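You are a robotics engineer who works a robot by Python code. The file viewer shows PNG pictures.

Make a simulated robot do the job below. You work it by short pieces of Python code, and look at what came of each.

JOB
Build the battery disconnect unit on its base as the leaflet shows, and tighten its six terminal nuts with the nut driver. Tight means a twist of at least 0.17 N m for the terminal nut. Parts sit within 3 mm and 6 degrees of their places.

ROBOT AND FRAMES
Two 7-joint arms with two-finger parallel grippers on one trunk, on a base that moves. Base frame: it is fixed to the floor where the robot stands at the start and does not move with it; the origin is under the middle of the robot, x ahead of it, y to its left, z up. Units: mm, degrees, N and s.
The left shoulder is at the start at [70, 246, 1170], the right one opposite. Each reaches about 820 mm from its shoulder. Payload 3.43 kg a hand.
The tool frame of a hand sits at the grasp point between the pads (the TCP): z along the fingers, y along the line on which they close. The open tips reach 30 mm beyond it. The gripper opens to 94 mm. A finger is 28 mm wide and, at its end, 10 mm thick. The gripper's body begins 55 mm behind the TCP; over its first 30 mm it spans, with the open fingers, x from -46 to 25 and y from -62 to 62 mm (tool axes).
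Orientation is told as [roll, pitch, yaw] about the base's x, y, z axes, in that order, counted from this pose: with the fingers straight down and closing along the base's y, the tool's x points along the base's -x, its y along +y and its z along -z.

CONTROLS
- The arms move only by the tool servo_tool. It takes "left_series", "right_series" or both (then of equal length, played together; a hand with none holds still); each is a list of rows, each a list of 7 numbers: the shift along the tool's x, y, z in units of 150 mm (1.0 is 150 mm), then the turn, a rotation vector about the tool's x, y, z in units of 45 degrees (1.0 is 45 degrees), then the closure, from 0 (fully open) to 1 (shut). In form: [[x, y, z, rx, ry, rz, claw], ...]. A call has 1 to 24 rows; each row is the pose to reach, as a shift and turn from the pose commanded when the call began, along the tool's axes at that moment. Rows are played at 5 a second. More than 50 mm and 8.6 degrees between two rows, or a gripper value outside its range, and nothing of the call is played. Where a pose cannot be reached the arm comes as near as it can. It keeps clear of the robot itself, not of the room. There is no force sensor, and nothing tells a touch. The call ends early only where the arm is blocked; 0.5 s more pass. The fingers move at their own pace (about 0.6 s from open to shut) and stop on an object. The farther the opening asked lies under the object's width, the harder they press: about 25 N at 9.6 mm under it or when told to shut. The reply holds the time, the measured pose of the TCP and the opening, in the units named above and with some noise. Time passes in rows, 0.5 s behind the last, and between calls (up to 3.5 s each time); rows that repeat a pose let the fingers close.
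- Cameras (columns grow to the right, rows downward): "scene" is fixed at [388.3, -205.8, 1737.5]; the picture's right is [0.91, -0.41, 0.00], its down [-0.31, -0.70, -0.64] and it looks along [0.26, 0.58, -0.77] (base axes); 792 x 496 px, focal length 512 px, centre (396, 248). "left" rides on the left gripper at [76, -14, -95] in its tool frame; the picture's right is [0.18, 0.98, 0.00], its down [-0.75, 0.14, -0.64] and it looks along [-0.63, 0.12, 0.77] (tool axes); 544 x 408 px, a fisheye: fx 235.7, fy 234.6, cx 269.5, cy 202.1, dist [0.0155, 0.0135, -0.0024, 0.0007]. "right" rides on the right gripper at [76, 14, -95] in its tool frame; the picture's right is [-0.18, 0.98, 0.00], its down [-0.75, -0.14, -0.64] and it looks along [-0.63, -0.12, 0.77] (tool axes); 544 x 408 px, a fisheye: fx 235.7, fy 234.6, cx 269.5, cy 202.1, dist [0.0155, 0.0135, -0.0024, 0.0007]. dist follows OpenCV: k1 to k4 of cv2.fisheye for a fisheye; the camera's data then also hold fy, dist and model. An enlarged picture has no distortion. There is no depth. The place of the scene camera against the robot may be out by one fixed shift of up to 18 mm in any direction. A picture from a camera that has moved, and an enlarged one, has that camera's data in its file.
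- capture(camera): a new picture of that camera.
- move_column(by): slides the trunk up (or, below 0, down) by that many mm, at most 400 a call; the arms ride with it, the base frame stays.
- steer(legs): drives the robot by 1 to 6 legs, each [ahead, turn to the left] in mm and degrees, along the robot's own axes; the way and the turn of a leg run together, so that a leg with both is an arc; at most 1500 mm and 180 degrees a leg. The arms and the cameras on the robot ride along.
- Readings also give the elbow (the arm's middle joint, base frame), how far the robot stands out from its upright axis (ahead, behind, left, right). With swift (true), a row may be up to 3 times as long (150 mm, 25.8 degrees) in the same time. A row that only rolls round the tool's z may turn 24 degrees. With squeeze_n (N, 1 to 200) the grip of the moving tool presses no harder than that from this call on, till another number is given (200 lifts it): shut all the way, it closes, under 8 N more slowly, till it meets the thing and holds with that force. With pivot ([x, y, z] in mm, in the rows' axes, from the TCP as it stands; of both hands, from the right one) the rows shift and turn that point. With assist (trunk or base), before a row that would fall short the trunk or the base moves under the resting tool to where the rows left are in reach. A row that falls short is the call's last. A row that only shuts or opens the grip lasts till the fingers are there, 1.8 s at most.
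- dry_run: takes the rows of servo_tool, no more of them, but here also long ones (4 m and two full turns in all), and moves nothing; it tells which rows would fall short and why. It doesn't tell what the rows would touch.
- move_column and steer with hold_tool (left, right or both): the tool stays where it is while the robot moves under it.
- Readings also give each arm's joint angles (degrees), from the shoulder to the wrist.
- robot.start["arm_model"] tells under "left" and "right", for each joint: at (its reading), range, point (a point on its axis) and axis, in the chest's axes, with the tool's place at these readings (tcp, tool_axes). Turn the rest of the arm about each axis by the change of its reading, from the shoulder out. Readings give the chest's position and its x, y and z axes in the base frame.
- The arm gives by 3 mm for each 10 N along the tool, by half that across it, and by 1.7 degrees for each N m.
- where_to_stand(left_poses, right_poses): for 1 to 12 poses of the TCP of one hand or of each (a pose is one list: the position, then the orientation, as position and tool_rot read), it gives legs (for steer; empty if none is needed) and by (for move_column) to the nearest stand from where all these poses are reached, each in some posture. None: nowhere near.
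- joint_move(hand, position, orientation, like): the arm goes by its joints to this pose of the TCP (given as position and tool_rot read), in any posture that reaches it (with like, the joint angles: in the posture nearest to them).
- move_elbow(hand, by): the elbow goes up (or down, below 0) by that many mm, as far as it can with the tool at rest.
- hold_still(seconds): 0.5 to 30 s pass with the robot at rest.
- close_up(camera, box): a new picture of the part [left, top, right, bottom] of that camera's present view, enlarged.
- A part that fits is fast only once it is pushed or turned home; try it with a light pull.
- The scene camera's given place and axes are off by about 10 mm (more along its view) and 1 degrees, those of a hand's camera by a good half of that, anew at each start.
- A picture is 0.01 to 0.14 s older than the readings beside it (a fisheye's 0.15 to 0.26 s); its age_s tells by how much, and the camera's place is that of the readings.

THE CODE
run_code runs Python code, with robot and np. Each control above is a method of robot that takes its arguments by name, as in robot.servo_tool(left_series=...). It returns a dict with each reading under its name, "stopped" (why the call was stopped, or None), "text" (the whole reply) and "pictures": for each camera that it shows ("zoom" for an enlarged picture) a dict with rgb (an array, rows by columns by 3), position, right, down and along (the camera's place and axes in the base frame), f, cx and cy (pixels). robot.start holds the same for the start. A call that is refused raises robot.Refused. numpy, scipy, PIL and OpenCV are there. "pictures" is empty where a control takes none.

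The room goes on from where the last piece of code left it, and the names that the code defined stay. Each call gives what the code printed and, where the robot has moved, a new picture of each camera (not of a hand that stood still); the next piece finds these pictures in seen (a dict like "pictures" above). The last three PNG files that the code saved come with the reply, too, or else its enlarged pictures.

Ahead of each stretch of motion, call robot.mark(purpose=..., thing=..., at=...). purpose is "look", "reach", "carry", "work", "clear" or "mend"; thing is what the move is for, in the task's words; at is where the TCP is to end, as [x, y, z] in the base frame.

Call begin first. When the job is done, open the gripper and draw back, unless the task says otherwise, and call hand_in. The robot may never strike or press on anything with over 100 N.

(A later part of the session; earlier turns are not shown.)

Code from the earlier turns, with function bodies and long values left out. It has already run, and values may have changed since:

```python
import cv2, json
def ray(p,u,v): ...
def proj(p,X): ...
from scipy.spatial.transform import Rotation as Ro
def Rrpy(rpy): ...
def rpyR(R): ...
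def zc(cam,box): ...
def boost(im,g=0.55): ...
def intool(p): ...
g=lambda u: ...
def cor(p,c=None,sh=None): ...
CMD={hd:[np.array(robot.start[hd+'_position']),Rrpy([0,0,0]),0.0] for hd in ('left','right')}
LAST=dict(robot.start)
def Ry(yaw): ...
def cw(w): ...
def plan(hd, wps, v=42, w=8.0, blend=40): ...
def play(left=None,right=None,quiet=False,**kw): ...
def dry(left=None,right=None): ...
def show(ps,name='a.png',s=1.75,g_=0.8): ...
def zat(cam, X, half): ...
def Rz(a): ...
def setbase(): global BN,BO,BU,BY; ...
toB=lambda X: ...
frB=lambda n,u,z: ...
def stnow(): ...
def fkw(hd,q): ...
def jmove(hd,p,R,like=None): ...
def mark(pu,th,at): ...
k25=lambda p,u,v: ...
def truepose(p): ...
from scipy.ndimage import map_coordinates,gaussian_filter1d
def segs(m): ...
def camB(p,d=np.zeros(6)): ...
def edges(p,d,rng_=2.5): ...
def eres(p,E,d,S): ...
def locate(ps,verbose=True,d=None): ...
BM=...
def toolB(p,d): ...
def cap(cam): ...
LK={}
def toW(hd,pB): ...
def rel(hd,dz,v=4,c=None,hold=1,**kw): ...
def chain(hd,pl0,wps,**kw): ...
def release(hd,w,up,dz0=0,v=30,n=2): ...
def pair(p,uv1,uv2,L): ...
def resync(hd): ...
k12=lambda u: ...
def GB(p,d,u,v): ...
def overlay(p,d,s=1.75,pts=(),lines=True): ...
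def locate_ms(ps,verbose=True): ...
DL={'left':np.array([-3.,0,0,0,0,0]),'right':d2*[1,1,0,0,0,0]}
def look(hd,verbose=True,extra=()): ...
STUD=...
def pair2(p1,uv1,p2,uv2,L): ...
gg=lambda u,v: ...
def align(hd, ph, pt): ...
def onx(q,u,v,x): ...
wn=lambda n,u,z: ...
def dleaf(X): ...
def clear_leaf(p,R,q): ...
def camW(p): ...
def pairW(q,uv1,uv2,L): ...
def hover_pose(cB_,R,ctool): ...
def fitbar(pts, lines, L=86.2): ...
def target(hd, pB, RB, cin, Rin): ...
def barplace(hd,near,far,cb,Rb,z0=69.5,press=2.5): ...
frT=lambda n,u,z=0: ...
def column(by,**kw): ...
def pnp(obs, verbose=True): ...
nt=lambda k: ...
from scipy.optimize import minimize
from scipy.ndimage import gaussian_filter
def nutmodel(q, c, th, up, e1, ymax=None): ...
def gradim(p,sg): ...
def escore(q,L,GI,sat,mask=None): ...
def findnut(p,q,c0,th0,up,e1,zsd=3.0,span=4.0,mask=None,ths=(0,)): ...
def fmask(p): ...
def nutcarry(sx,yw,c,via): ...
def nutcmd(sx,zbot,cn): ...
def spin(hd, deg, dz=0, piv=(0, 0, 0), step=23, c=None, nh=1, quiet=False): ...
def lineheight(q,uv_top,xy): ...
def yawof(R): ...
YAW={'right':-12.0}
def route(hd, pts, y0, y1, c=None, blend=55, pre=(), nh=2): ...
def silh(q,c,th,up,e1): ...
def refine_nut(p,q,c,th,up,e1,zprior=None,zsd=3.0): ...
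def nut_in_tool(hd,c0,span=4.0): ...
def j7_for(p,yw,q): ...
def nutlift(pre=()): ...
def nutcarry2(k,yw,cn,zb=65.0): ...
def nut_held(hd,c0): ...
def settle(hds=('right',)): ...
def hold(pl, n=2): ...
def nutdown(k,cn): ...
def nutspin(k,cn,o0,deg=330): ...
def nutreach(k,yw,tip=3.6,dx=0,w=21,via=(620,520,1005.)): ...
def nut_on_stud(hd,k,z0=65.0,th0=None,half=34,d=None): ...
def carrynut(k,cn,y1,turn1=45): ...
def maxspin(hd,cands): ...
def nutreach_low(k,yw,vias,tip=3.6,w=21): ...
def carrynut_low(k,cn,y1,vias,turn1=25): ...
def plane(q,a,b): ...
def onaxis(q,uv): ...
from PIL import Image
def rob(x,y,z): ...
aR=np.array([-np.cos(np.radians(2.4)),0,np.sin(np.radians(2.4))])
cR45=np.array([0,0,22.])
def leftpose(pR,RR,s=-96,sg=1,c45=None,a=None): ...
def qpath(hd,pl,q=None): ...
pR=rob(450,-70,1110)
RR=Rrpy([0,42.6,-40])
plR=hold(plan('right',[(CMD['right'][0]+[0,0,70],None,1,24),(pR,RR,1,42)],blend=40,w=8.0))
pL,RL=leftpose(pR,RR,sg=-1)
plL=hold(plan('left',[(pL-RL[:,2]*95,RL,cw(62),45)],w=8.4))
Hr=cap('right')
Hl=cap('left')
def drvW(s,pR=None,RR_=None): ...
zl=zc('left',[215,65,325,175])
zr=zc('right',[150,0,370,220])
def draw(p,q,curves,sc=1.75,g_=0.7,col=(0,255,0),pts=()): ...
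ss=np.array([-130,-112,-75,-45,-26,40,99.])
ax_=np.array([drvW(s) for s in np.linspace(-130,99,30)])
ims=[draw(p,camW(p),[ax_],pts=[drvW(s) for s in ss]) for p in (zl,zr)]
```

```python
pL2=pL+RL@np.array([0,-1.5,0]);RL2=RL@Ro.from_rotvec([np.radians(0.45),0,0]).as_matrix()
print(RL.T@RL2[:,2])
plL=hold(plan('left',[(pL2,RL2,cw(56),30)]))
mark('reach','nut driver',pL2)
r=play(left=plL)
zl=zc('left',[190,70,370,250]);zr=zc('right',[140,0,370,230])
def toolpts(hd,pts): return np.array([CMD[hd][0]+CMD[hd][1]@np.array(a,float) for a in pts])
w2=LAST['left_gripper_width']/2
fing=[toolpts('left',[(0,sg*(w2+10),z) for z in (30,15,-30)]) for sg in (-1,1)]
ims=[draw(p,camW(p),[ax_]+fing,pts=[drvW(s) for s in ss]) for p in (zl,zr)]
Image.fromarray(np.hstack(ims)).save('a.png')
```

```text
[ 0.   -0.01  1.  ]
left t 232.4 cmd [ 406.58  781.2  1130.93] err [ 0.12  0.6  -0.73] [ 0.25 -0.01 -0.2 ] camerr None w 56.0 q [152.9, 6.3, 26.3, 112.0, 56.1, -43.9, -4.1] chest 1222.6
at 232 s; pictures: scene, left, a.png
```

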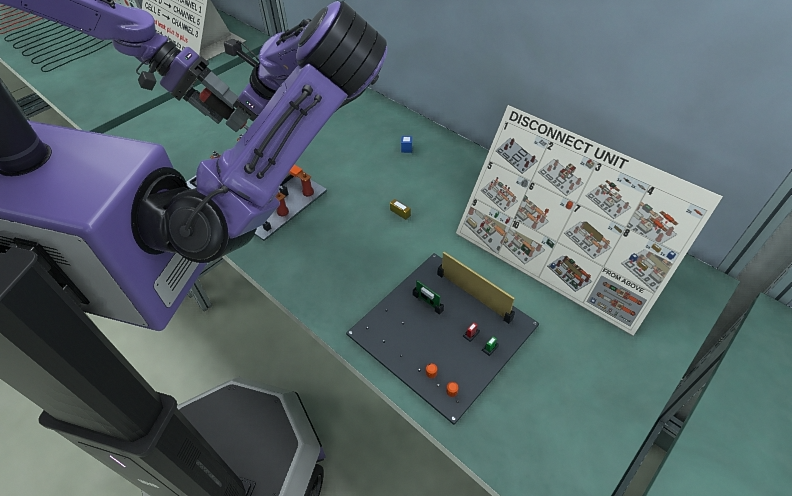

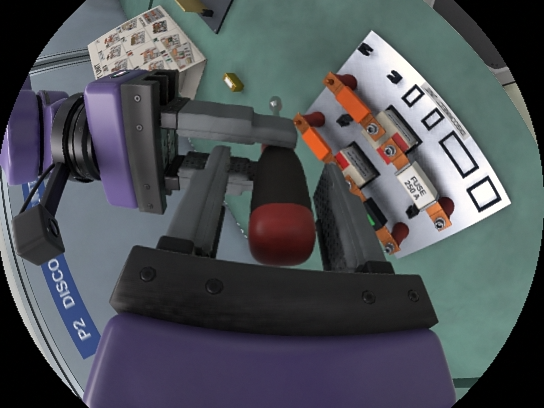

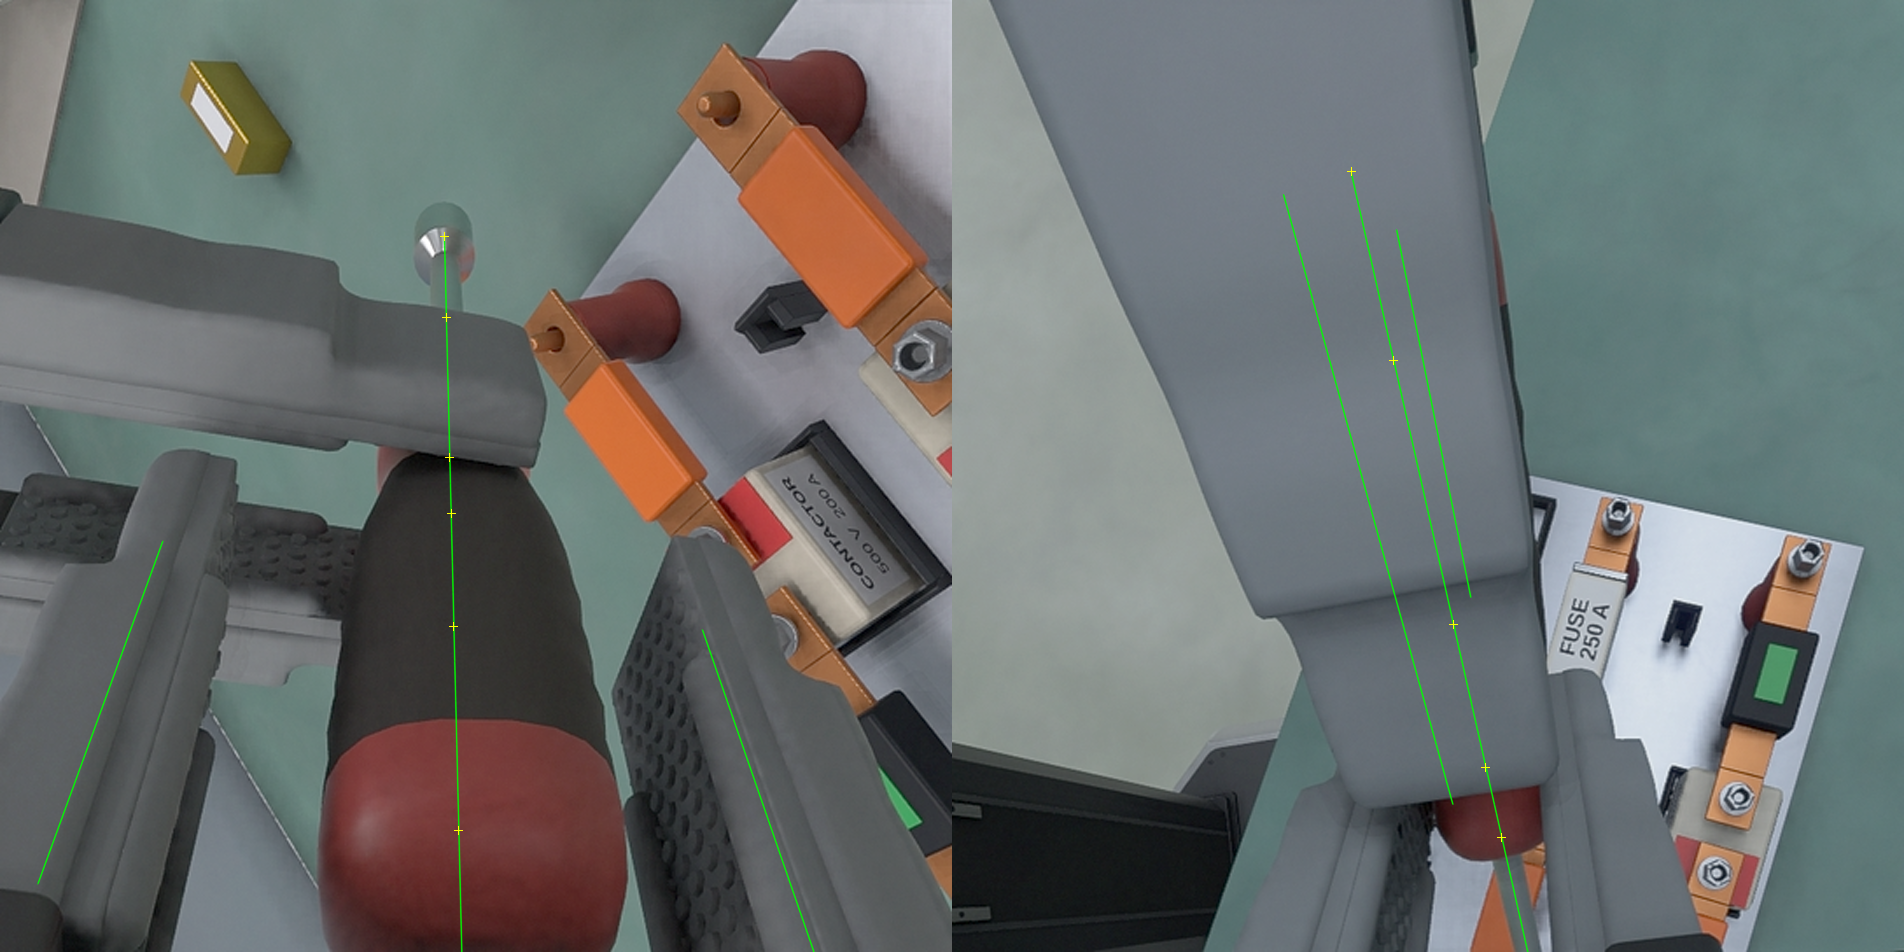

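```python
q=cor(intool(zl))
def onx(q,u,v,x=0):
    d=ray(q,u,v);return q['position']+d*(x-q['position'][0])/d[0]
def mid(q,a,b,x=0):
    d=ray(q,g(a[0]),g(a[1]))+ray(q,g(b[0]),g(b[1]));d/=np.linalg.norm(d);X=q['position']+d*(x-q['position'][0])/d[0]
    h=np.arccos(ray(q,g(a[0]),g(a[1]))@ray(q,g(b[0]),g(b[1])))/2;return X,2*np.linalg.norm(X-q['position'])*np.sin(h)
for a,b in [((318,860),(627,860)),((338,680),(597,680)),((370,520),(548,520)),((378,465),(529,465)),((431,295),(462,295)),((414,245),(473,245))]:
    print(mid(q,a,b))
print(CMD['left'][1].T@(drvW(-96)-CMD['left'][0]),CMD['left'][1].T@(drvW(99)-CMD['left'][0]))
```

```text
(array([  0.  ,   2.62, -20.05]), np.float64(31.21644940242985))
(array([0.  , 3.1 , 9.82]), np.float64(31.803091592582994))
(array([ 0.  ,  3.11, 49.24]), np.float64(27.002474221695874))
(array([ 0.  ,  2.67, 67.17]), np.float64(24.87771828600014))
(array([  0.  ,   2.92, 149.9 ]), np.float64(6.973876511593596))
(array([  0.  ,   2.78, 186.83]), np.float64(14.84316583220889))
[-0.    1.5  -0.01] [  0.     3.03 194.98]
at 232 s; pictures: none, as the robot has not moved
```

```python
p=CMD['left'][0]+CMD['left'][1]@np.array([0,2.6,0]);R=CMD['left'][1]
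pl=[(CMD['left'][0]*0.3+p*0.7,R,cw(46)),(p,R,cw(38)),(p,R,1.0),(p,R,1.0)]
mark('reach','nut driver',p)
r=play(left=pl,squeeze_n=200)
zl2=zc('left',[190,70,370,250]);zr2=zc('right',[140,0,370,230])
axL=toolpts('left',[(0,0,z) for z in np.linspace(-34,195,20)])
ims=[draw(p,camW(p),[axL],pts=toolpts('left',[(0,0,z) for z in (-34,0,30,195)])) for p in (zl2,zr2)]
Image.fromarray(np.hstack(ims)).save('a.png')
HO=dict(R=[a.copy() if hasattr(a,'copy') else a for a in CMD['right']],L=[a.copy() if hasattr(a,'copy') else a for a in CMD['left']],qR=LAST['right_joint angles'],qL=LAST['left_joint angles'])
```

```text
left t 233.6 cmd [ 405.18  782.37 1129.08] err [ 0.32  0.23 -0.08] [-0.03 -0.04  0.1 ] camerr None w 30.7 q [152.7, 6.5, 26.2, 112.2, 56.2, -43.7, -4.3] chest 1222.6
at 234 s; pictures: scene, left, a.png
```

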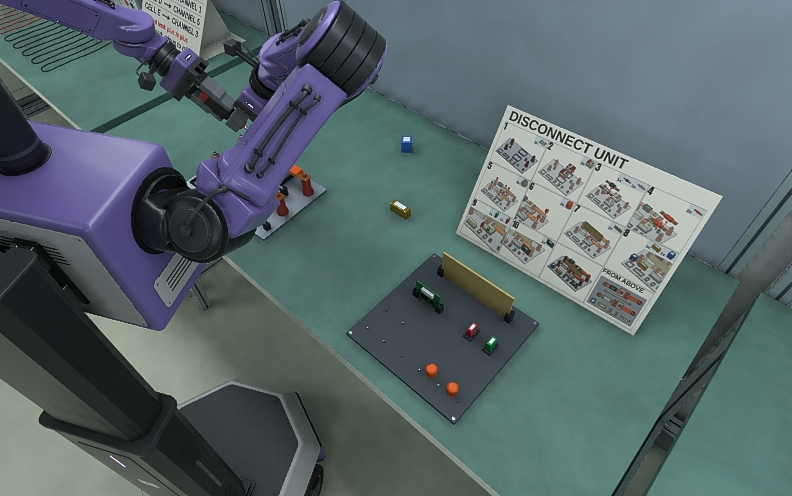

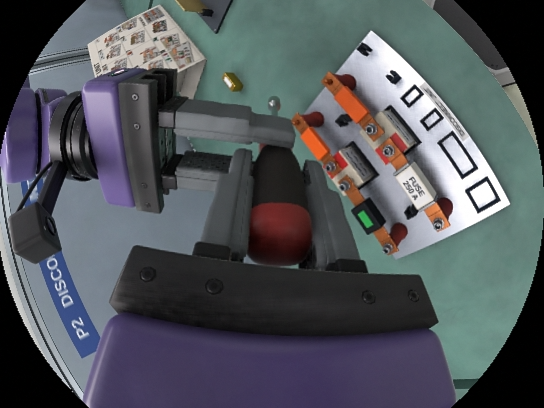

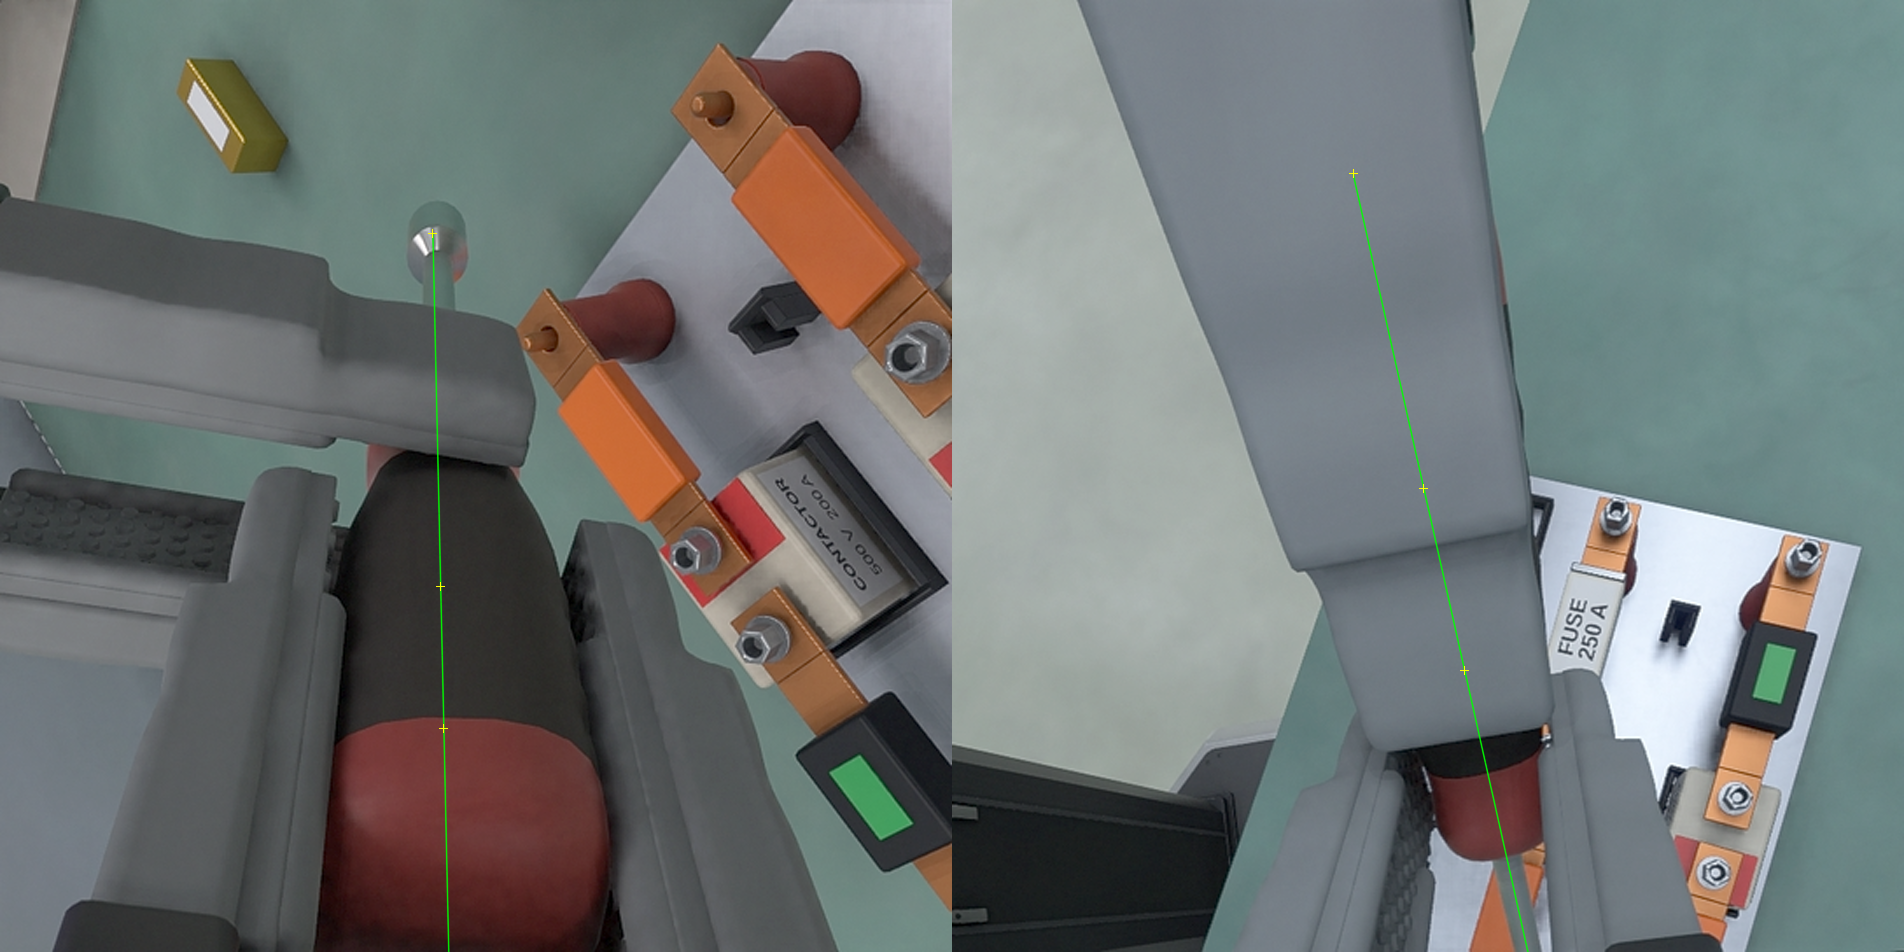

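```python
def boxpts(x,y,z,n=5):
    X,Y,Z=np.meshgrid(np.linspace(*x,n),np.linspace(*y,n),np.linspace(*z,n));return np.stack([X.ravel(),Y.ravel(),Z.ravel()],1)
def handpts(hd,w,drv=False):
    sg=1 if hd=='right' else -1
    P=[boxpts((-14,14),(w/2,w/2+15),(-55,30),6),boxpts((-14,14),(-w/2-15,-w/2),(-55,30),6),boxpts((-46,25),(-62,62),(-110,-55),6),boxpts((60,112),(sg*14-22,sg*14+22),(-130,-80),4),boxpts((-40,40),(-40,40),(-260,-110),6)]
    if drv: P.append(boxpts((-8,8),(-8,8),(70,195),8));P.append(boxpts((-13,13),(-13,13),(30,70),4))
    return np.vstack(P)
from scipy.spatial import cKDTree
def clear2(plL,plR,drv=True):
    n=max(len(plL),len(plR));out=[]
    for i in range(n):
        a=plL[min(i,len(plL)-1)];b=plR[min(i,len(plR)-1)]
        A=a[0]+handpts('left',max(94*(1-a[2]),31),drv)@a[1].T;B_=b[0]+handpts('right',94*(1-b[2]))@b[1].T
        out.append(cKDTree(A).query(B_)[0].min())
    return np.round(out)
pO=frB(20,-150,108);RO=Rrpy([0,62,-55])
p0,R0_=CMD['right'][:2]
plR=[(p0,R0_,cw(48))]*2
plR=hold(chain('right',plR,[(p0-R0_[:,2]*70,R0_,cw(48),30),(frB(20,-205,230),Rrpy([0,54,-48]),None,36),(pO,RO,None,30)],blend=40))
offL=np.array([-1.3,-0.3,-1.2]);TIP=np.array([0,0,195.])
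def hovL(k,zt,yaw): return frB(*(np.array([*STUD[k],zt])-offL))-Ry(yaw)@TIP
pH=hovL('FR',78,165)
plL=hold([tuple(CMD['left'])]*6+plan('left',[(pH,Ry(165),1,40)],w=8.4))
print(len(plL),len(plR),clear2(plL,plR))
print([toB(p+R@TIP).round() for p,R,c in plL[6::2]])
print(qpath('left',plL)[-1],qpath('right',plR)[-1])
dry(left=plL,right=plR)
keep=CMD['right'];CMD['right']=[pO,RO,0];qq=camW(cap('right'));CMD['right']=keep
for k in ['FR','RR','FL','RL','PF','PR']: X=frB(*STUD[k],62);print(k,proj(qq,X).round(),round(np.linalg.norm(X-qq['position'])))
print(toB(pO+handpts('right',48)@RO.T).min(0) if False else np.array([toB(a) for a in pO+handpts('right',48)@RO.T]).min(0))
```

```text
24 16 [11. 11. 12. 12. 25. 53. 69. 78. 74. 60. 47. 34. 28. 33. 43. 52. 60. 66. 72. 73. 73. 73. 73. 73.]
[array([  32., -131.,  124.]), array([  44., -117.,  116.]), array([ 51., -99., 106.]), array([ 50., -81.,  97.]), array([ 42., -64.,  89.]), array([ 28., -50.,  83.]), array([  9., -41.,  79.]), array([-12., -37.,  79.]), array([-16., -37.,  79.])]
(array([159.87, -23.  ,  30.64,  88.76,  29.57, -73.41, 168.17]), np.float64(0.0001445968245468432)) (array([117.34,  71.2 ,  30.49, 119.89,   1.85, -28.45,  78.29]), np.float64(0.00031161721880724525))
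dry 24 every row is in reach
FR [242. 102.] 228
RR [334.  98.] 222
FL [246.  79.] 253
RL [331.  75.] 247
PF [257.  30.] 343
PR [321.  26.] 339
[ -35.97 -401.52   81.55]
at 234 s; pictures: scene
```

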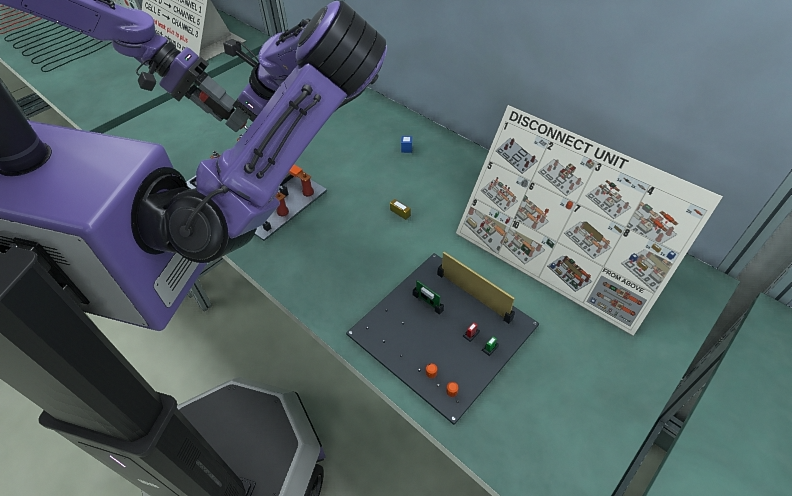

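```python
plR=[(p0,R0_,cw(48))]*2
plR=hold(chain('right',plR,[(p0-R0_[:,2]*70,R0_,cw(48),30),(frB(20,-200,235),Rrpy([0,54,-48]),None,30),(pO,RO,None,24)],blend=40))
pH=hovL('FR',78,162)
plL=hold([tuple(CMD['left'])]*5+plan('left',[(pH,Ry(162),1,40)],w=8.4))
print(len(plL),len(plR),clear2(plL,plR))
mark('carry','nut driver',pH)
r=play(left=plL,right=plR)
YAW['left']=162
a=zat('right',frB(*STUD['FR'],72),40);b=zc('left',[230,60,320,150])
show([a,b],'a.png')
```

```text
23 17 [11. 11. 11. 12. 30. 54. 69. 81. 82. 74. 64. 55. 49. 47. 52. 59. 66. 71. 72. 73. 73. 73. 73.]
left t 240.1 cmd [ 427.75  759.11 1140.82] err [-0.45 -1.01  0.38] [ 0.13 -0.25  0.  ] camerr None w 30.7 q [155.6, -16.5, 36.3, 88.9, 17.8, -72.7, 172.6] chest 1223.3
right t 240.1 cmd [510.79 674.33 974.62] err [-1.39 -1.33 -0.42] [-0.14 -0.33 -0.05] camerr None w 48.2 q [119.5, 71.0, 28.3, 120.4, 2.4, -28.2, 77.8] chest 1223.3
at 240 s; pictures: scene, right, left, a.png
```

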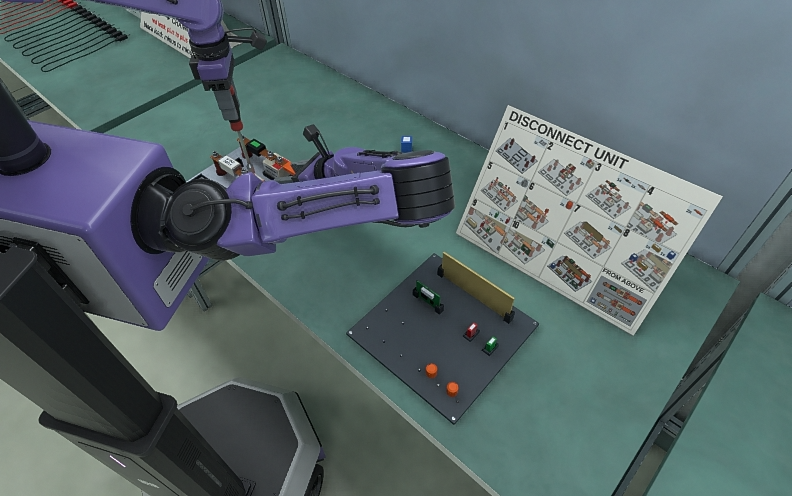

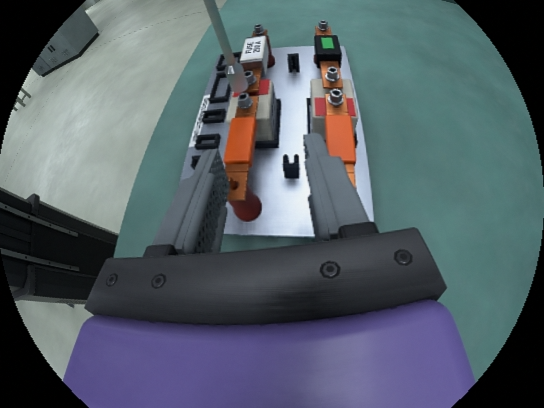

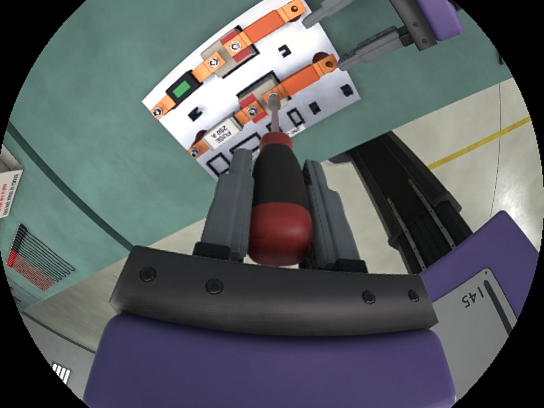

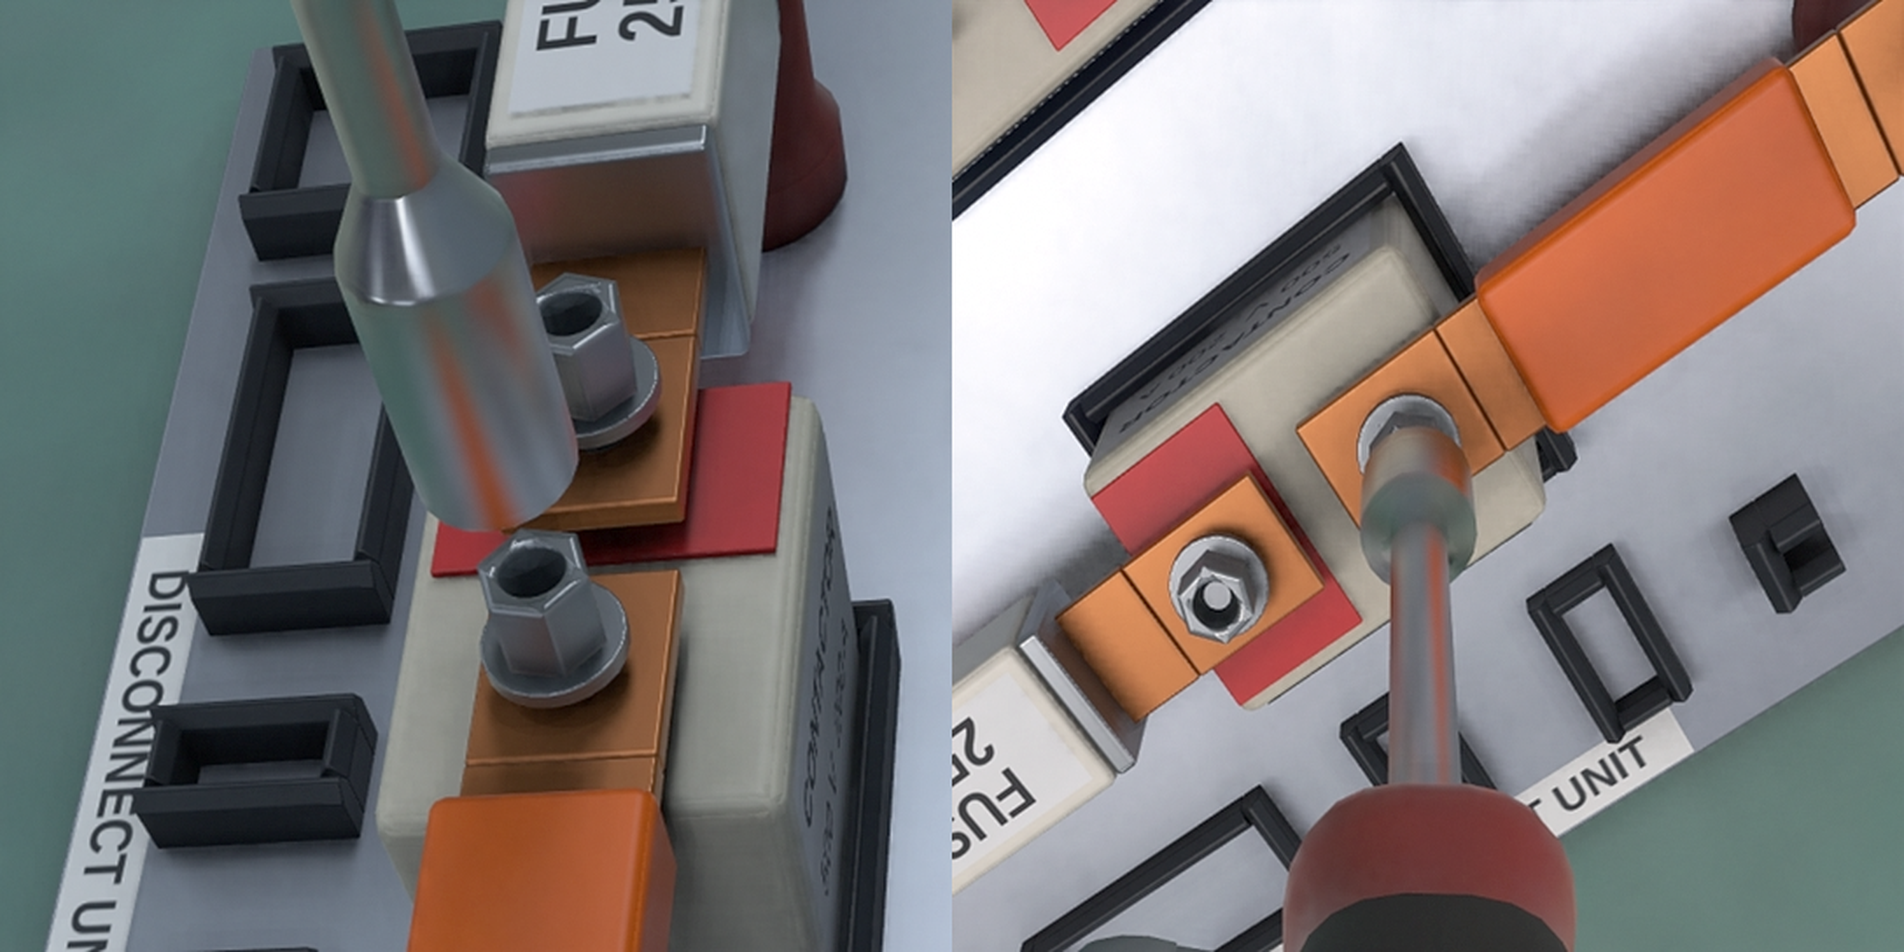

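```python
print(DL,BM)
psR=[zc('right',b) for b in ([180,30,300,150],[270,20,390,140],[200,120,380,250])]
psL=[zc('left',b) for b in ([130,60,260,190],[240,40,370,170],[170,0,330,110])]
Image.fromarray(np.hstack([overlay(psR[0],np.zeros(6)),overlay(psL[1],np.zeros(6))])).save('a.png')
```

```text
{'left': array([-2.21,  1.15,  0.57,  0.  ,  0.  , -0.  ]), 'right': array([-0.82, -0.3 , -2.27, -0.  , -0.  ,  0.  ])} {'t': 3.8873129830505975, 'nF': -17.98042395386845, 'nR': 66.47662327392229, 'uC': -19.97024958704144, 'hCn': 22.68063868853943, 'hCu': 29.709708356853675, 'nA': -76.28540351795881, 'uRel': 118.62667294231751, 'hRel': 14.442822986999921, 'uRes': 55.348759078536915, 'hResn': 9.420484987024203, 'hResu': 25.454110365712705, 'uRf': -1.9003748860848557, 'uGf': -42.076646553276966, 'hFn': 10.432415143983027, 'hFu': 4.901057162834737, 'uP': -105.39735723176294, 'hPo': 35.57526374854898, 'hPn': 6.678349703756096, 'nB': 24.07559640992099, 'hBo': 90.8170127533019, 'hBn': 7.324403589793691, 'hPl': 103.62555082451817, 'hPu': 149.88648640136392}
at 240 s; pictures: a.png
```

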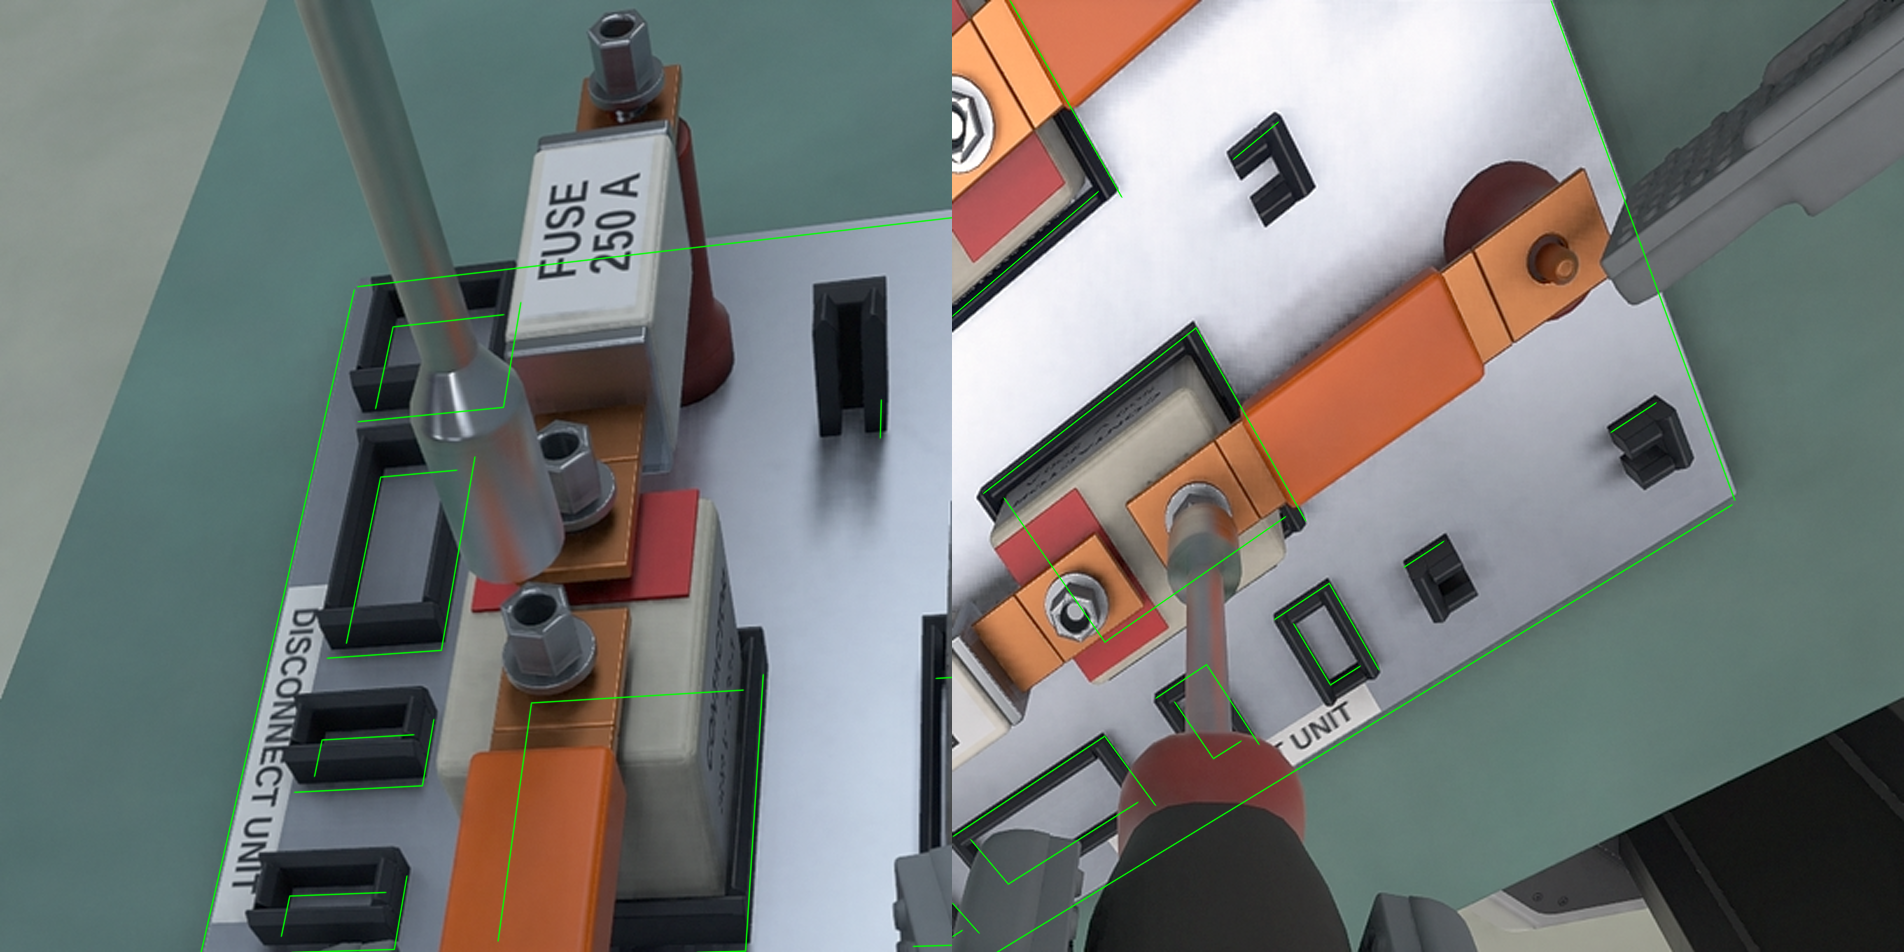

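```python
def fixW(p):
    q=camW(p);q['cord']=True;return q
BOXR=([180,30,300,150],[270,20,390,140],[200,120,380,250])
def look2(hd,boxes,verbose=True,d0=None,multi=True):
    ps=[fixW(zc(hd,b)) for b in boxes];cand=[];d0=DL[hd] if d0 is None else d0
    for dd in ([0,0,0],[-3,0,0],[3,0,0],[0,3,0],[0,-3,0],[0,0,3],[0,0,-3])[:7 if multi else 1]:
        d,Es=locate(ps,False,d0+np.array(dd+[0,0,0.]));cand.append((sum(len(E) for p,E in Es),d))
    d,Es=locate(ps,verbose,max(cand,key=lambda c:c[0])[1])
    t,Rt=toolB(ps[0],d);cB=toB(CMD[hd][0])
    LK[hd]=dict(ps=ps,d=d,t=t,R=Rt,off=t-cB,dR=Rt@(Rz(BY).T@CMD[hd][1]).T)
    if verbose: print(hd,'toolB',t,'rpy',rpyR(Rt),'off',t-cB,'rot off',np.degrees(Ro.from_matrix(LK[hd]['dR']).as_rotvec()))
    return t,Rt
def boxesB(hd,half=62):
    q=camW(cap(hd));out=[]
    for n,u in ((-60,95),(-65,-10),(-65,-105),(60,90),(60,-90)):
        a,b=proj(q,frB(n,u,0))
        if -20<a<564 and -20<b<260:
            a=np.clip(a,half,544-half);b=np.clip(b,half,408-half);out.append([a-half,b-half,a+half,b+half])
    return out
look2('right',BOXR,d0=np.zeros(6));look2('left',boxesB('left'),d0=np.zeros(6))
def nutfit(hd,k,half=24,free=0.12,zr=(62,68),th0=None):
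    p=fixW(zat(hd,frB(*STUD[k],61),half));q=camB(p,LK[hd]['d']);GI=gradim(p,1.3);up=np.array([0,0,1.]);e1=np.array([1.,0,0])
    f=lambda x:-escore(q,nutmodel(q,np.array([STUD[k][0]+x[2],STUD[k][1]+x[3],x[0]]),x[1],up,e1),GI,0.06)+(x[2]**2)/0.5**2+x[3]**2/free**2
    cand=sorted((f([z,t,dx,0]),z,t,dx) for z in np.arange(*zr,0.25) for dx in (-0.5,0,0.5) for t in (np.arange(0,60,6) if th0 is None else [th0]))[:3]
    s=min((minimize(f,[z,t,dx,0],method='Nelder-Mead',options=dict(initial_simplex=np.array([z,t,dx,0])+np.vstack([np.zeros(4),np.diag([.2,3,.1,.1])]),xatol=0.02,fatol=0.02)) for _,z,t,dx in cand),key=lambda s:s.fun);x=s.x
    im=draw(p,q,nutmodel(q,np.array([STUD[k][0]+x[2],STUD[k][1]+x[3],x[0]]),x[1],up,e1),sc=1.1)
    print(k,'top z',round(x[0],2),'hex',round(x[1]%60,1),'dxy',x[2:],'score',round(-s.fun));return x,im
ORD=['FR','FL','PF','RR','RL','PR']
res=[nutfit('right',k,20 if k[0]!='P' else 15) for k in ORD]
Image.fromarray(np.vstack([np.hstack([r[1] for r in res[:3]]),np.hstack([r[1] for r in res[3:]])])).save('a.png')
```

```text
locate n 232 inl 230 med 0.18 d [-1.74 -1.15 -0.9  -0.24 -0.03  0.12] sd [0.13 0.12 0.12 0.02 0.03 0.02]
right toolB [  18.21 -151.64  106.9 ] rpy [ -0.02  61.76 -81.51] off [-1.79 -1.64 -1.1 ] rot off [-0.24 -0.03  0.12]
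locate n 550 inl 549 med 0.18 d [-2.68 -0.1   1.   -0.14 -0.38 -0.24] sd [0.31 0.2  0.12 0.03 0.05 0.01]
left toolB [-18.13 -37.04 274.65] rpy [ -0.17   0.37 135.14] off [-1.88 -0.04  0.45] rot off [-0.14 -0.38 -0.24]
FR top z 65.27 hex 48.6 dxy [-0.04  0.01] score 94
FL top z 65.41 hex 37.9 dxy [0.15 0.01] score 67
PF top z 65.99 hex 59.0 dxy [0.16 0.01] score 78
RR top z 65.13 hex 41.2 dxy [ 0. -0.] score 94
RL top z 65.09 hex 22.2 dxy [-0.09  0.  ] score 95
PR top z 65.94 hex 1.2 dxy [0.07 0.01] score 85
at 240 s; pictures: a.png
```

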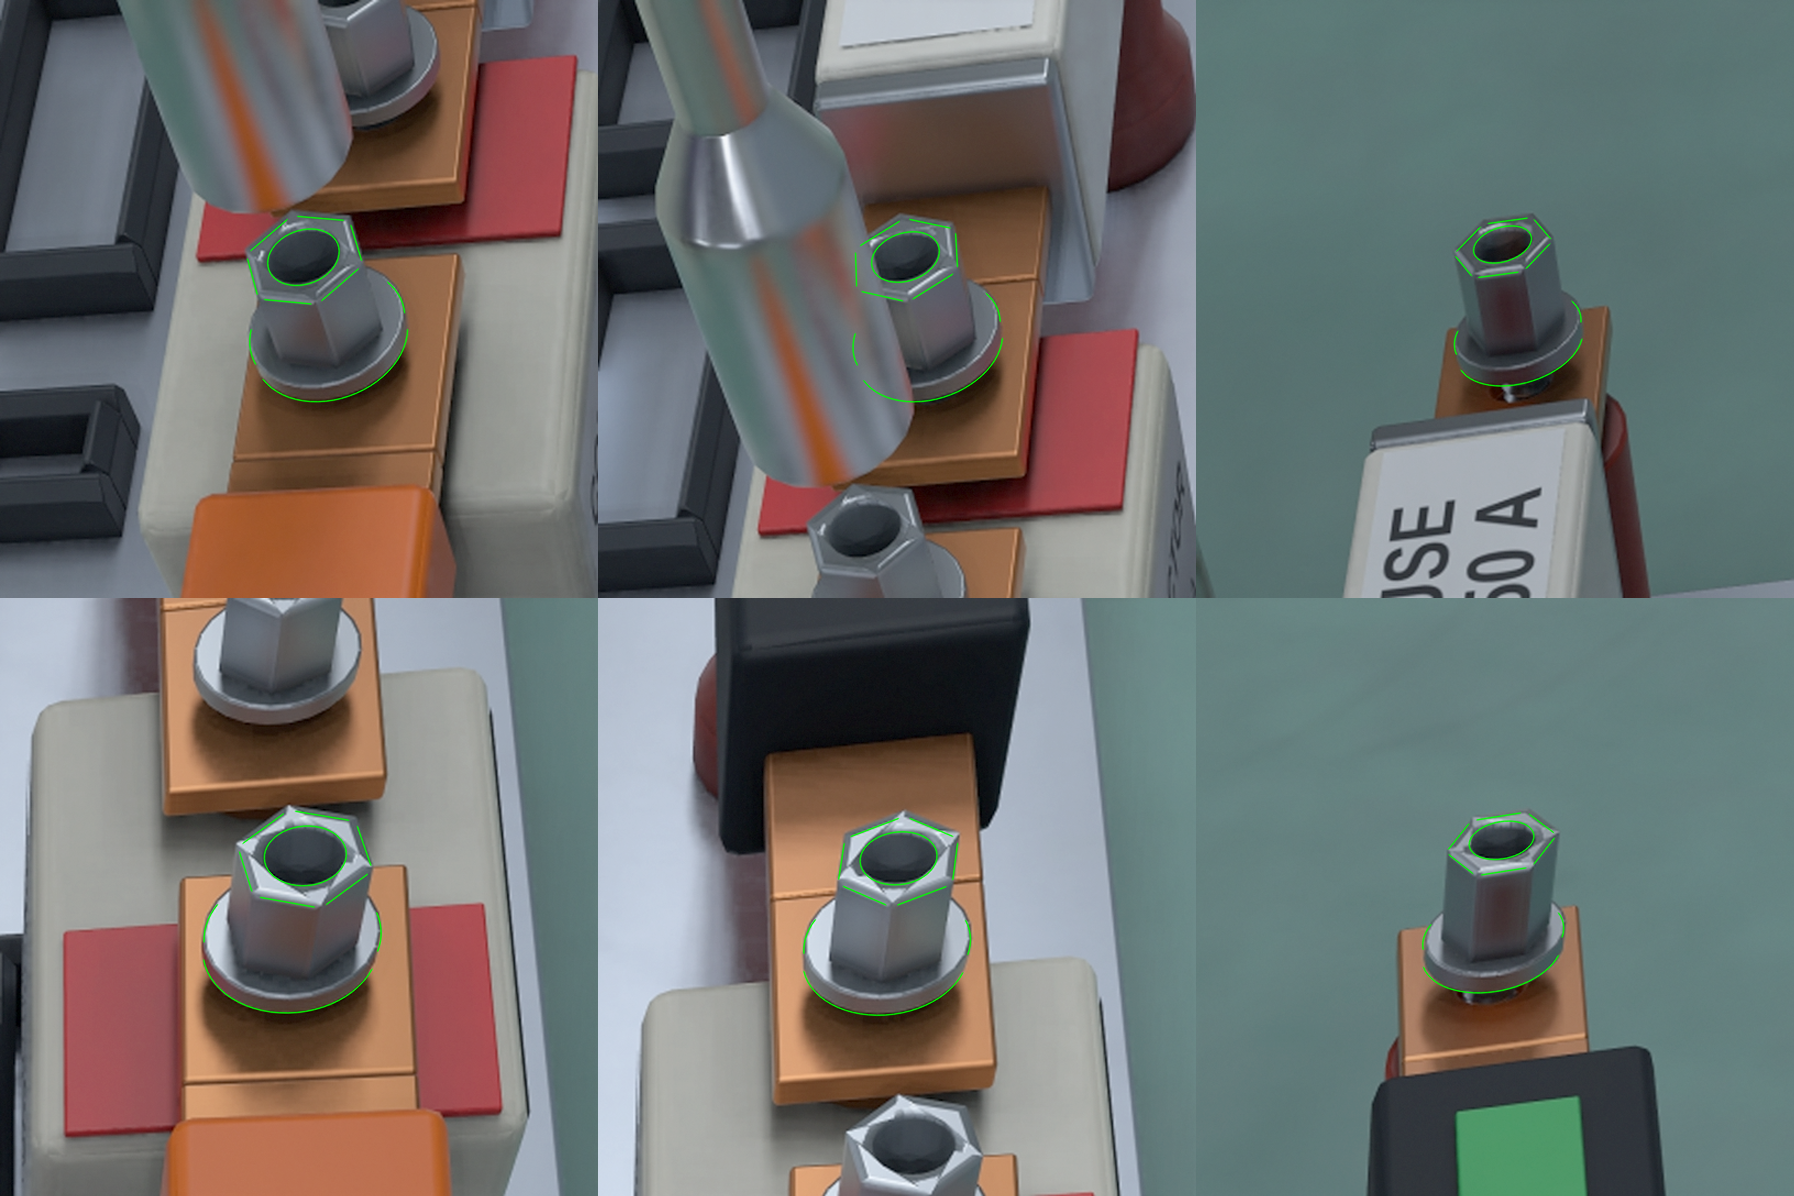

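```python
NUT={k:dict(z=r[0][0],hex=r[0][1]%60,c=np.array(STUD[k])+r[0][2:]) for k,r in zip(ORD,res)}
def sockmodel(q,x,rs=7.5,rh=3.5,lo=1.0,ring=True):
    c=np.array(x[:3]);a=np.array([x[3],x[4],100.]);a/=np.linalg.norm(a)
    v=q['position']-c;v=v-a*(v@a);D=np.linalg.norm(v);v/=D;w=np.cross(a,v);L=[]
    for r,z0,z1,n in ((rs,lo,15,10),(rh,36,105,18)):
        th=np.arccos(r/D)
        for sg in (1,-1): L.append(c+r*(np.cos(th)*v+sg*np.sin(th)*w)+np.linspace(z0,z1,n)[:,None]*a)
    if ring:
        t=np.linspace(-1.25,1.25,21);L.append(c+(rs-0.05)*(np.cos(t)[:,None]*v+np.sin(t)[:,None]*w))
    return L
def colgrad(p,sg=1.2):
    im=np.log(p['rgb'].astype(float)+12);return [(gaussian_filter(im[...,i],sg,order=(0,1)),gaussian_filter(im[...,i],sg,order=(1,0))) for i in range(3)]
def cscore(q,L,CG,sat=0.03):
    tot=0
    for X in L:
        uv=proj(q,X);m=(uv[1:]+uv[:-1])/2;t=uv[1:]-uv[:-1];t/=np.linalg.norm(t,axis=1,keepdims=True)+1e-9;a=0;b=0
        for GI in CG:
            gx=map_coordinates(GI[0],[m[:,1],m[:,0]],order=1);gy=map_coordinates(GI[1],[m[:,1],m[:,0]],order=1);a=a+(-gx*t[:,1]+gy*t[:,0])**2;b=b+(gx*t[:,0]+gy*t[:,1])**2
        tot+=(np.tanh(np.sqrt(a/3)/sat)-0.7*np.tanh(np.sqrt(b/3)/sat)).sum()
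    return tot
SK=dict(rs=7.5,rh=3.5)
def sockviews(x0):
    X=frB(*x0[:3]);pr_=fixW(zat('right',X+[0,0,14],34));pl_=fixW(zc('left',[238,80,310,152]))
    return [(p,camB(p,LK[p['cam']]['d'])) for p in (pr_,pl_)]
def sockfit(x0,V=None,freeR=False,lo=1.0,show_=True,prior=(2,2,3,1.5,1.5)):
    x0=np.array(x0,float);V=sockviews(x0) if V is None else V;x=np.r_[x0,SK['rs'],SK['rh']];n=7 if freeR else 5
    for sg in (4,2,1.1):
        CG=[colgrad(p,sg) for p,q in V]
        def f(y):
            y=np.r_[y,x[n:]];return -sum(cscore(q,sockmodel(q,y,y[5],y[6],lo),cg,0.05/sg) for (p,q),cg in zip(V,CG))+(((y[:5]-x0)/prior)**2).sum()
        s=minimize(f,x[:n],method='Nelder-Mead',options=dict(initial_simplex=x[:n]+np.vstack([np.zeros(n),np.diag([.2,.2,.2,.2,.2,.05,.05][:n])*sg]),xatol=0.01,fatol=0.01,maxfev=1500));x[:n]=s.x
    if show_: Image.fromarray(np.hstack([draw(p,q,sockmodel(q,x,x[5],x[6],lo)) for p,q in V])).save('a.png')
    t,R=LK['left']['t'],LK['left']['R'];a=np.array([x[3],x[4],100.]);a/=np.linalg.norm(a)
    print('socket B',x,'score',round(-s.fun),'in tool',R.T@(x[:3]-t),'axis in tool (per 100)',-100*R.T@a);return x
t,R=LK['left']['t'],LK['left']['R'];e=t+R@TIP
xs=sockfit([*e,-100*R[0,2],-100*R[1,2]],freeR=True)
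```

```text
socket B [-17.2  -38.76  78.03   1.08  -0.81   7.44   3.36] score 88 in tool [  0.61   1.13 196.62] axis in tool (per 100) [-1.97  0.48 99.98]
at 240 s; pictures: a.png
```

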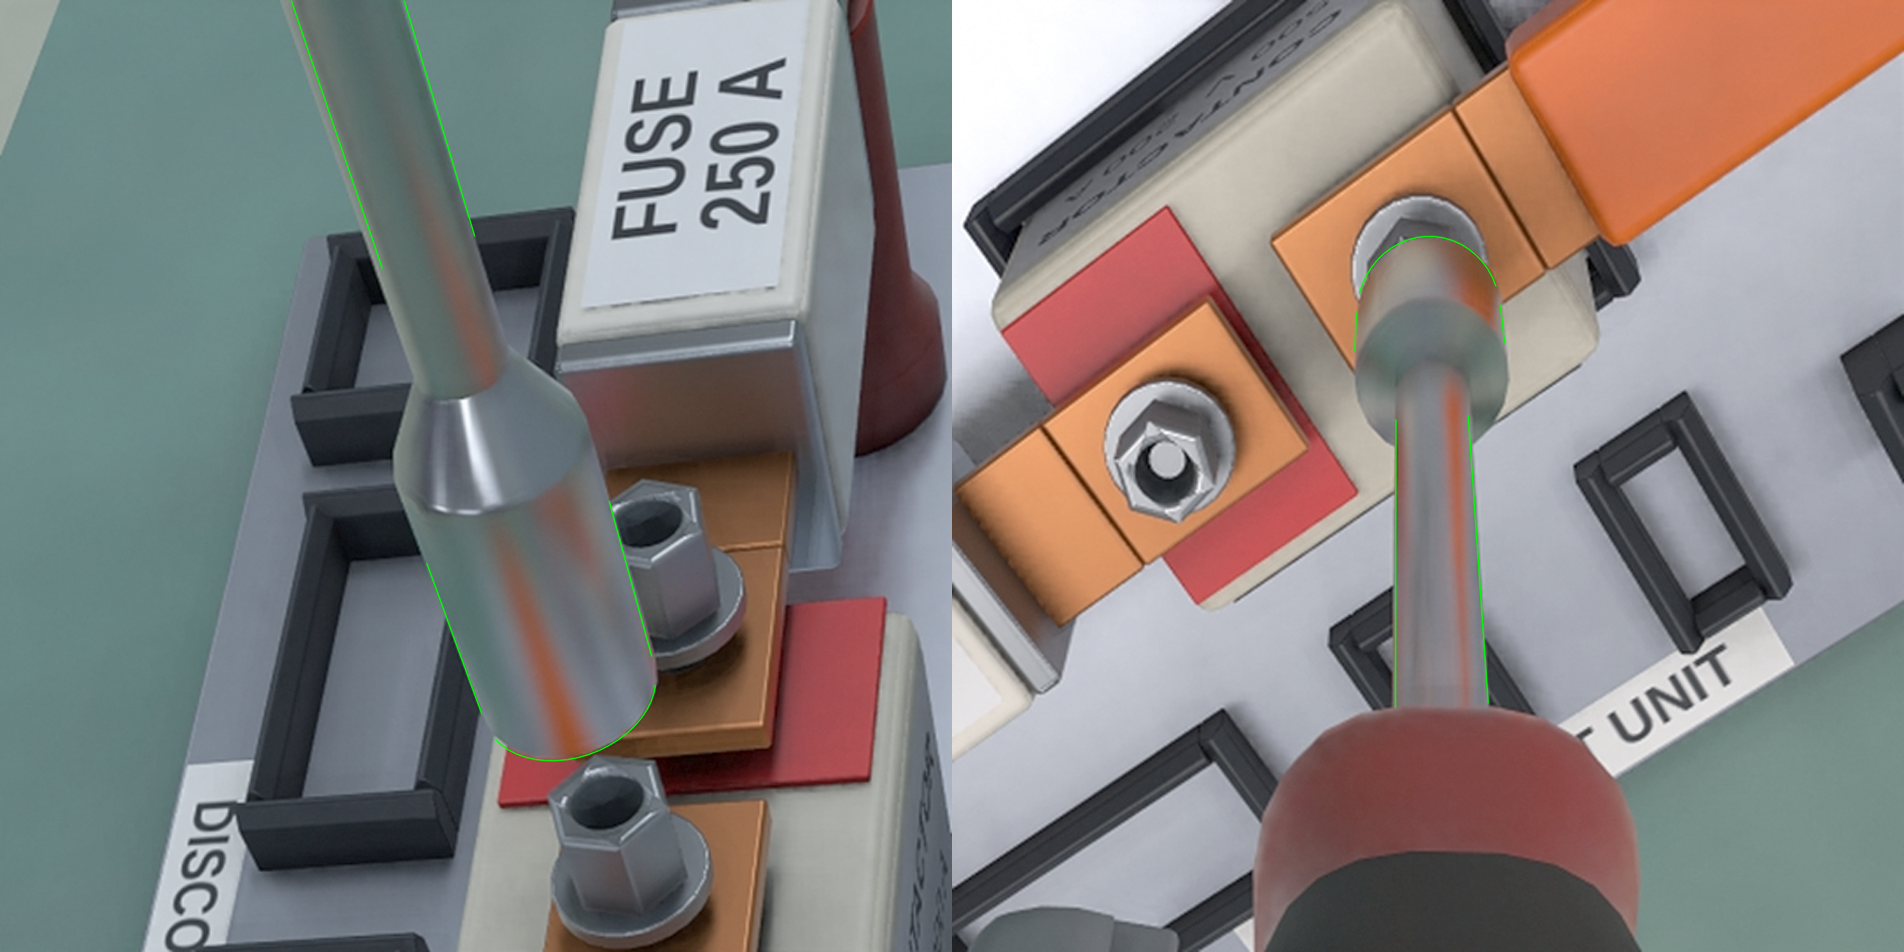

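```python
def sockfit(e0=None,V=None,freeR=False,lo=1.0,show_=True,prior=(2,2,3),t=None,ring=True,verbose=True):
    t=LK['left']['t'] if t is None else t;R=LK['left']['R']
    x0=np.array(t+R@TIP if e0 is None else e0,float);V=sockviews(x0) if V is None else V;x=np.r_[x0,SK['rs'],SK['rh']];n=5 if freeR else 3
    full=lambda y:np.r_[y[:3],100*(t-y[:3])[:2]/(t[2]-y[2])]
    for sg in (4,2,1.1):
        CG=[colgrad(p,sg) for p,q in V]
        def f(y):
            y=np.r_[y,x[n:]];return -sum(cscore(q,sockmodel(q,full(y),y[3],y[4],lo,ring),cg,0.05/sg) for (p,q),cg in zip(V,CG))+(((y[:3]-x0)/prior)**2).sum()
        s=minimize(f,x[:n],method='Nelder-Mead',options=dict(initial_simplex=x[:n]+np.vstack([np.zeros(n),np.diag([.2,.2,.2,.05,.05][:n])*sg]),xatol=0.01,fatol=0.01,maxfev=1500));x[:n]=s.x
    if show_: Image.fromarray(np.hstack([draw(p,q,sockmodel(q,full(x),x[3],x[4],lo,ring)) for p,q in V])).save('a.png')
    if verbose: print('socket B',x,'score',round(-s.fun),'in tool',R.T@(x[:3]-t))
    return x
xs=sockfit(freeR=True)
print(maxspin('left',[360,345,330,315]))
```

```text
socket B [-17.17 -38.74  78.26   7.46   2.9 ] score 84 in tool [  0.63   1.1  196.39]
360
at 240 s; pictures: scene, a.png
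```

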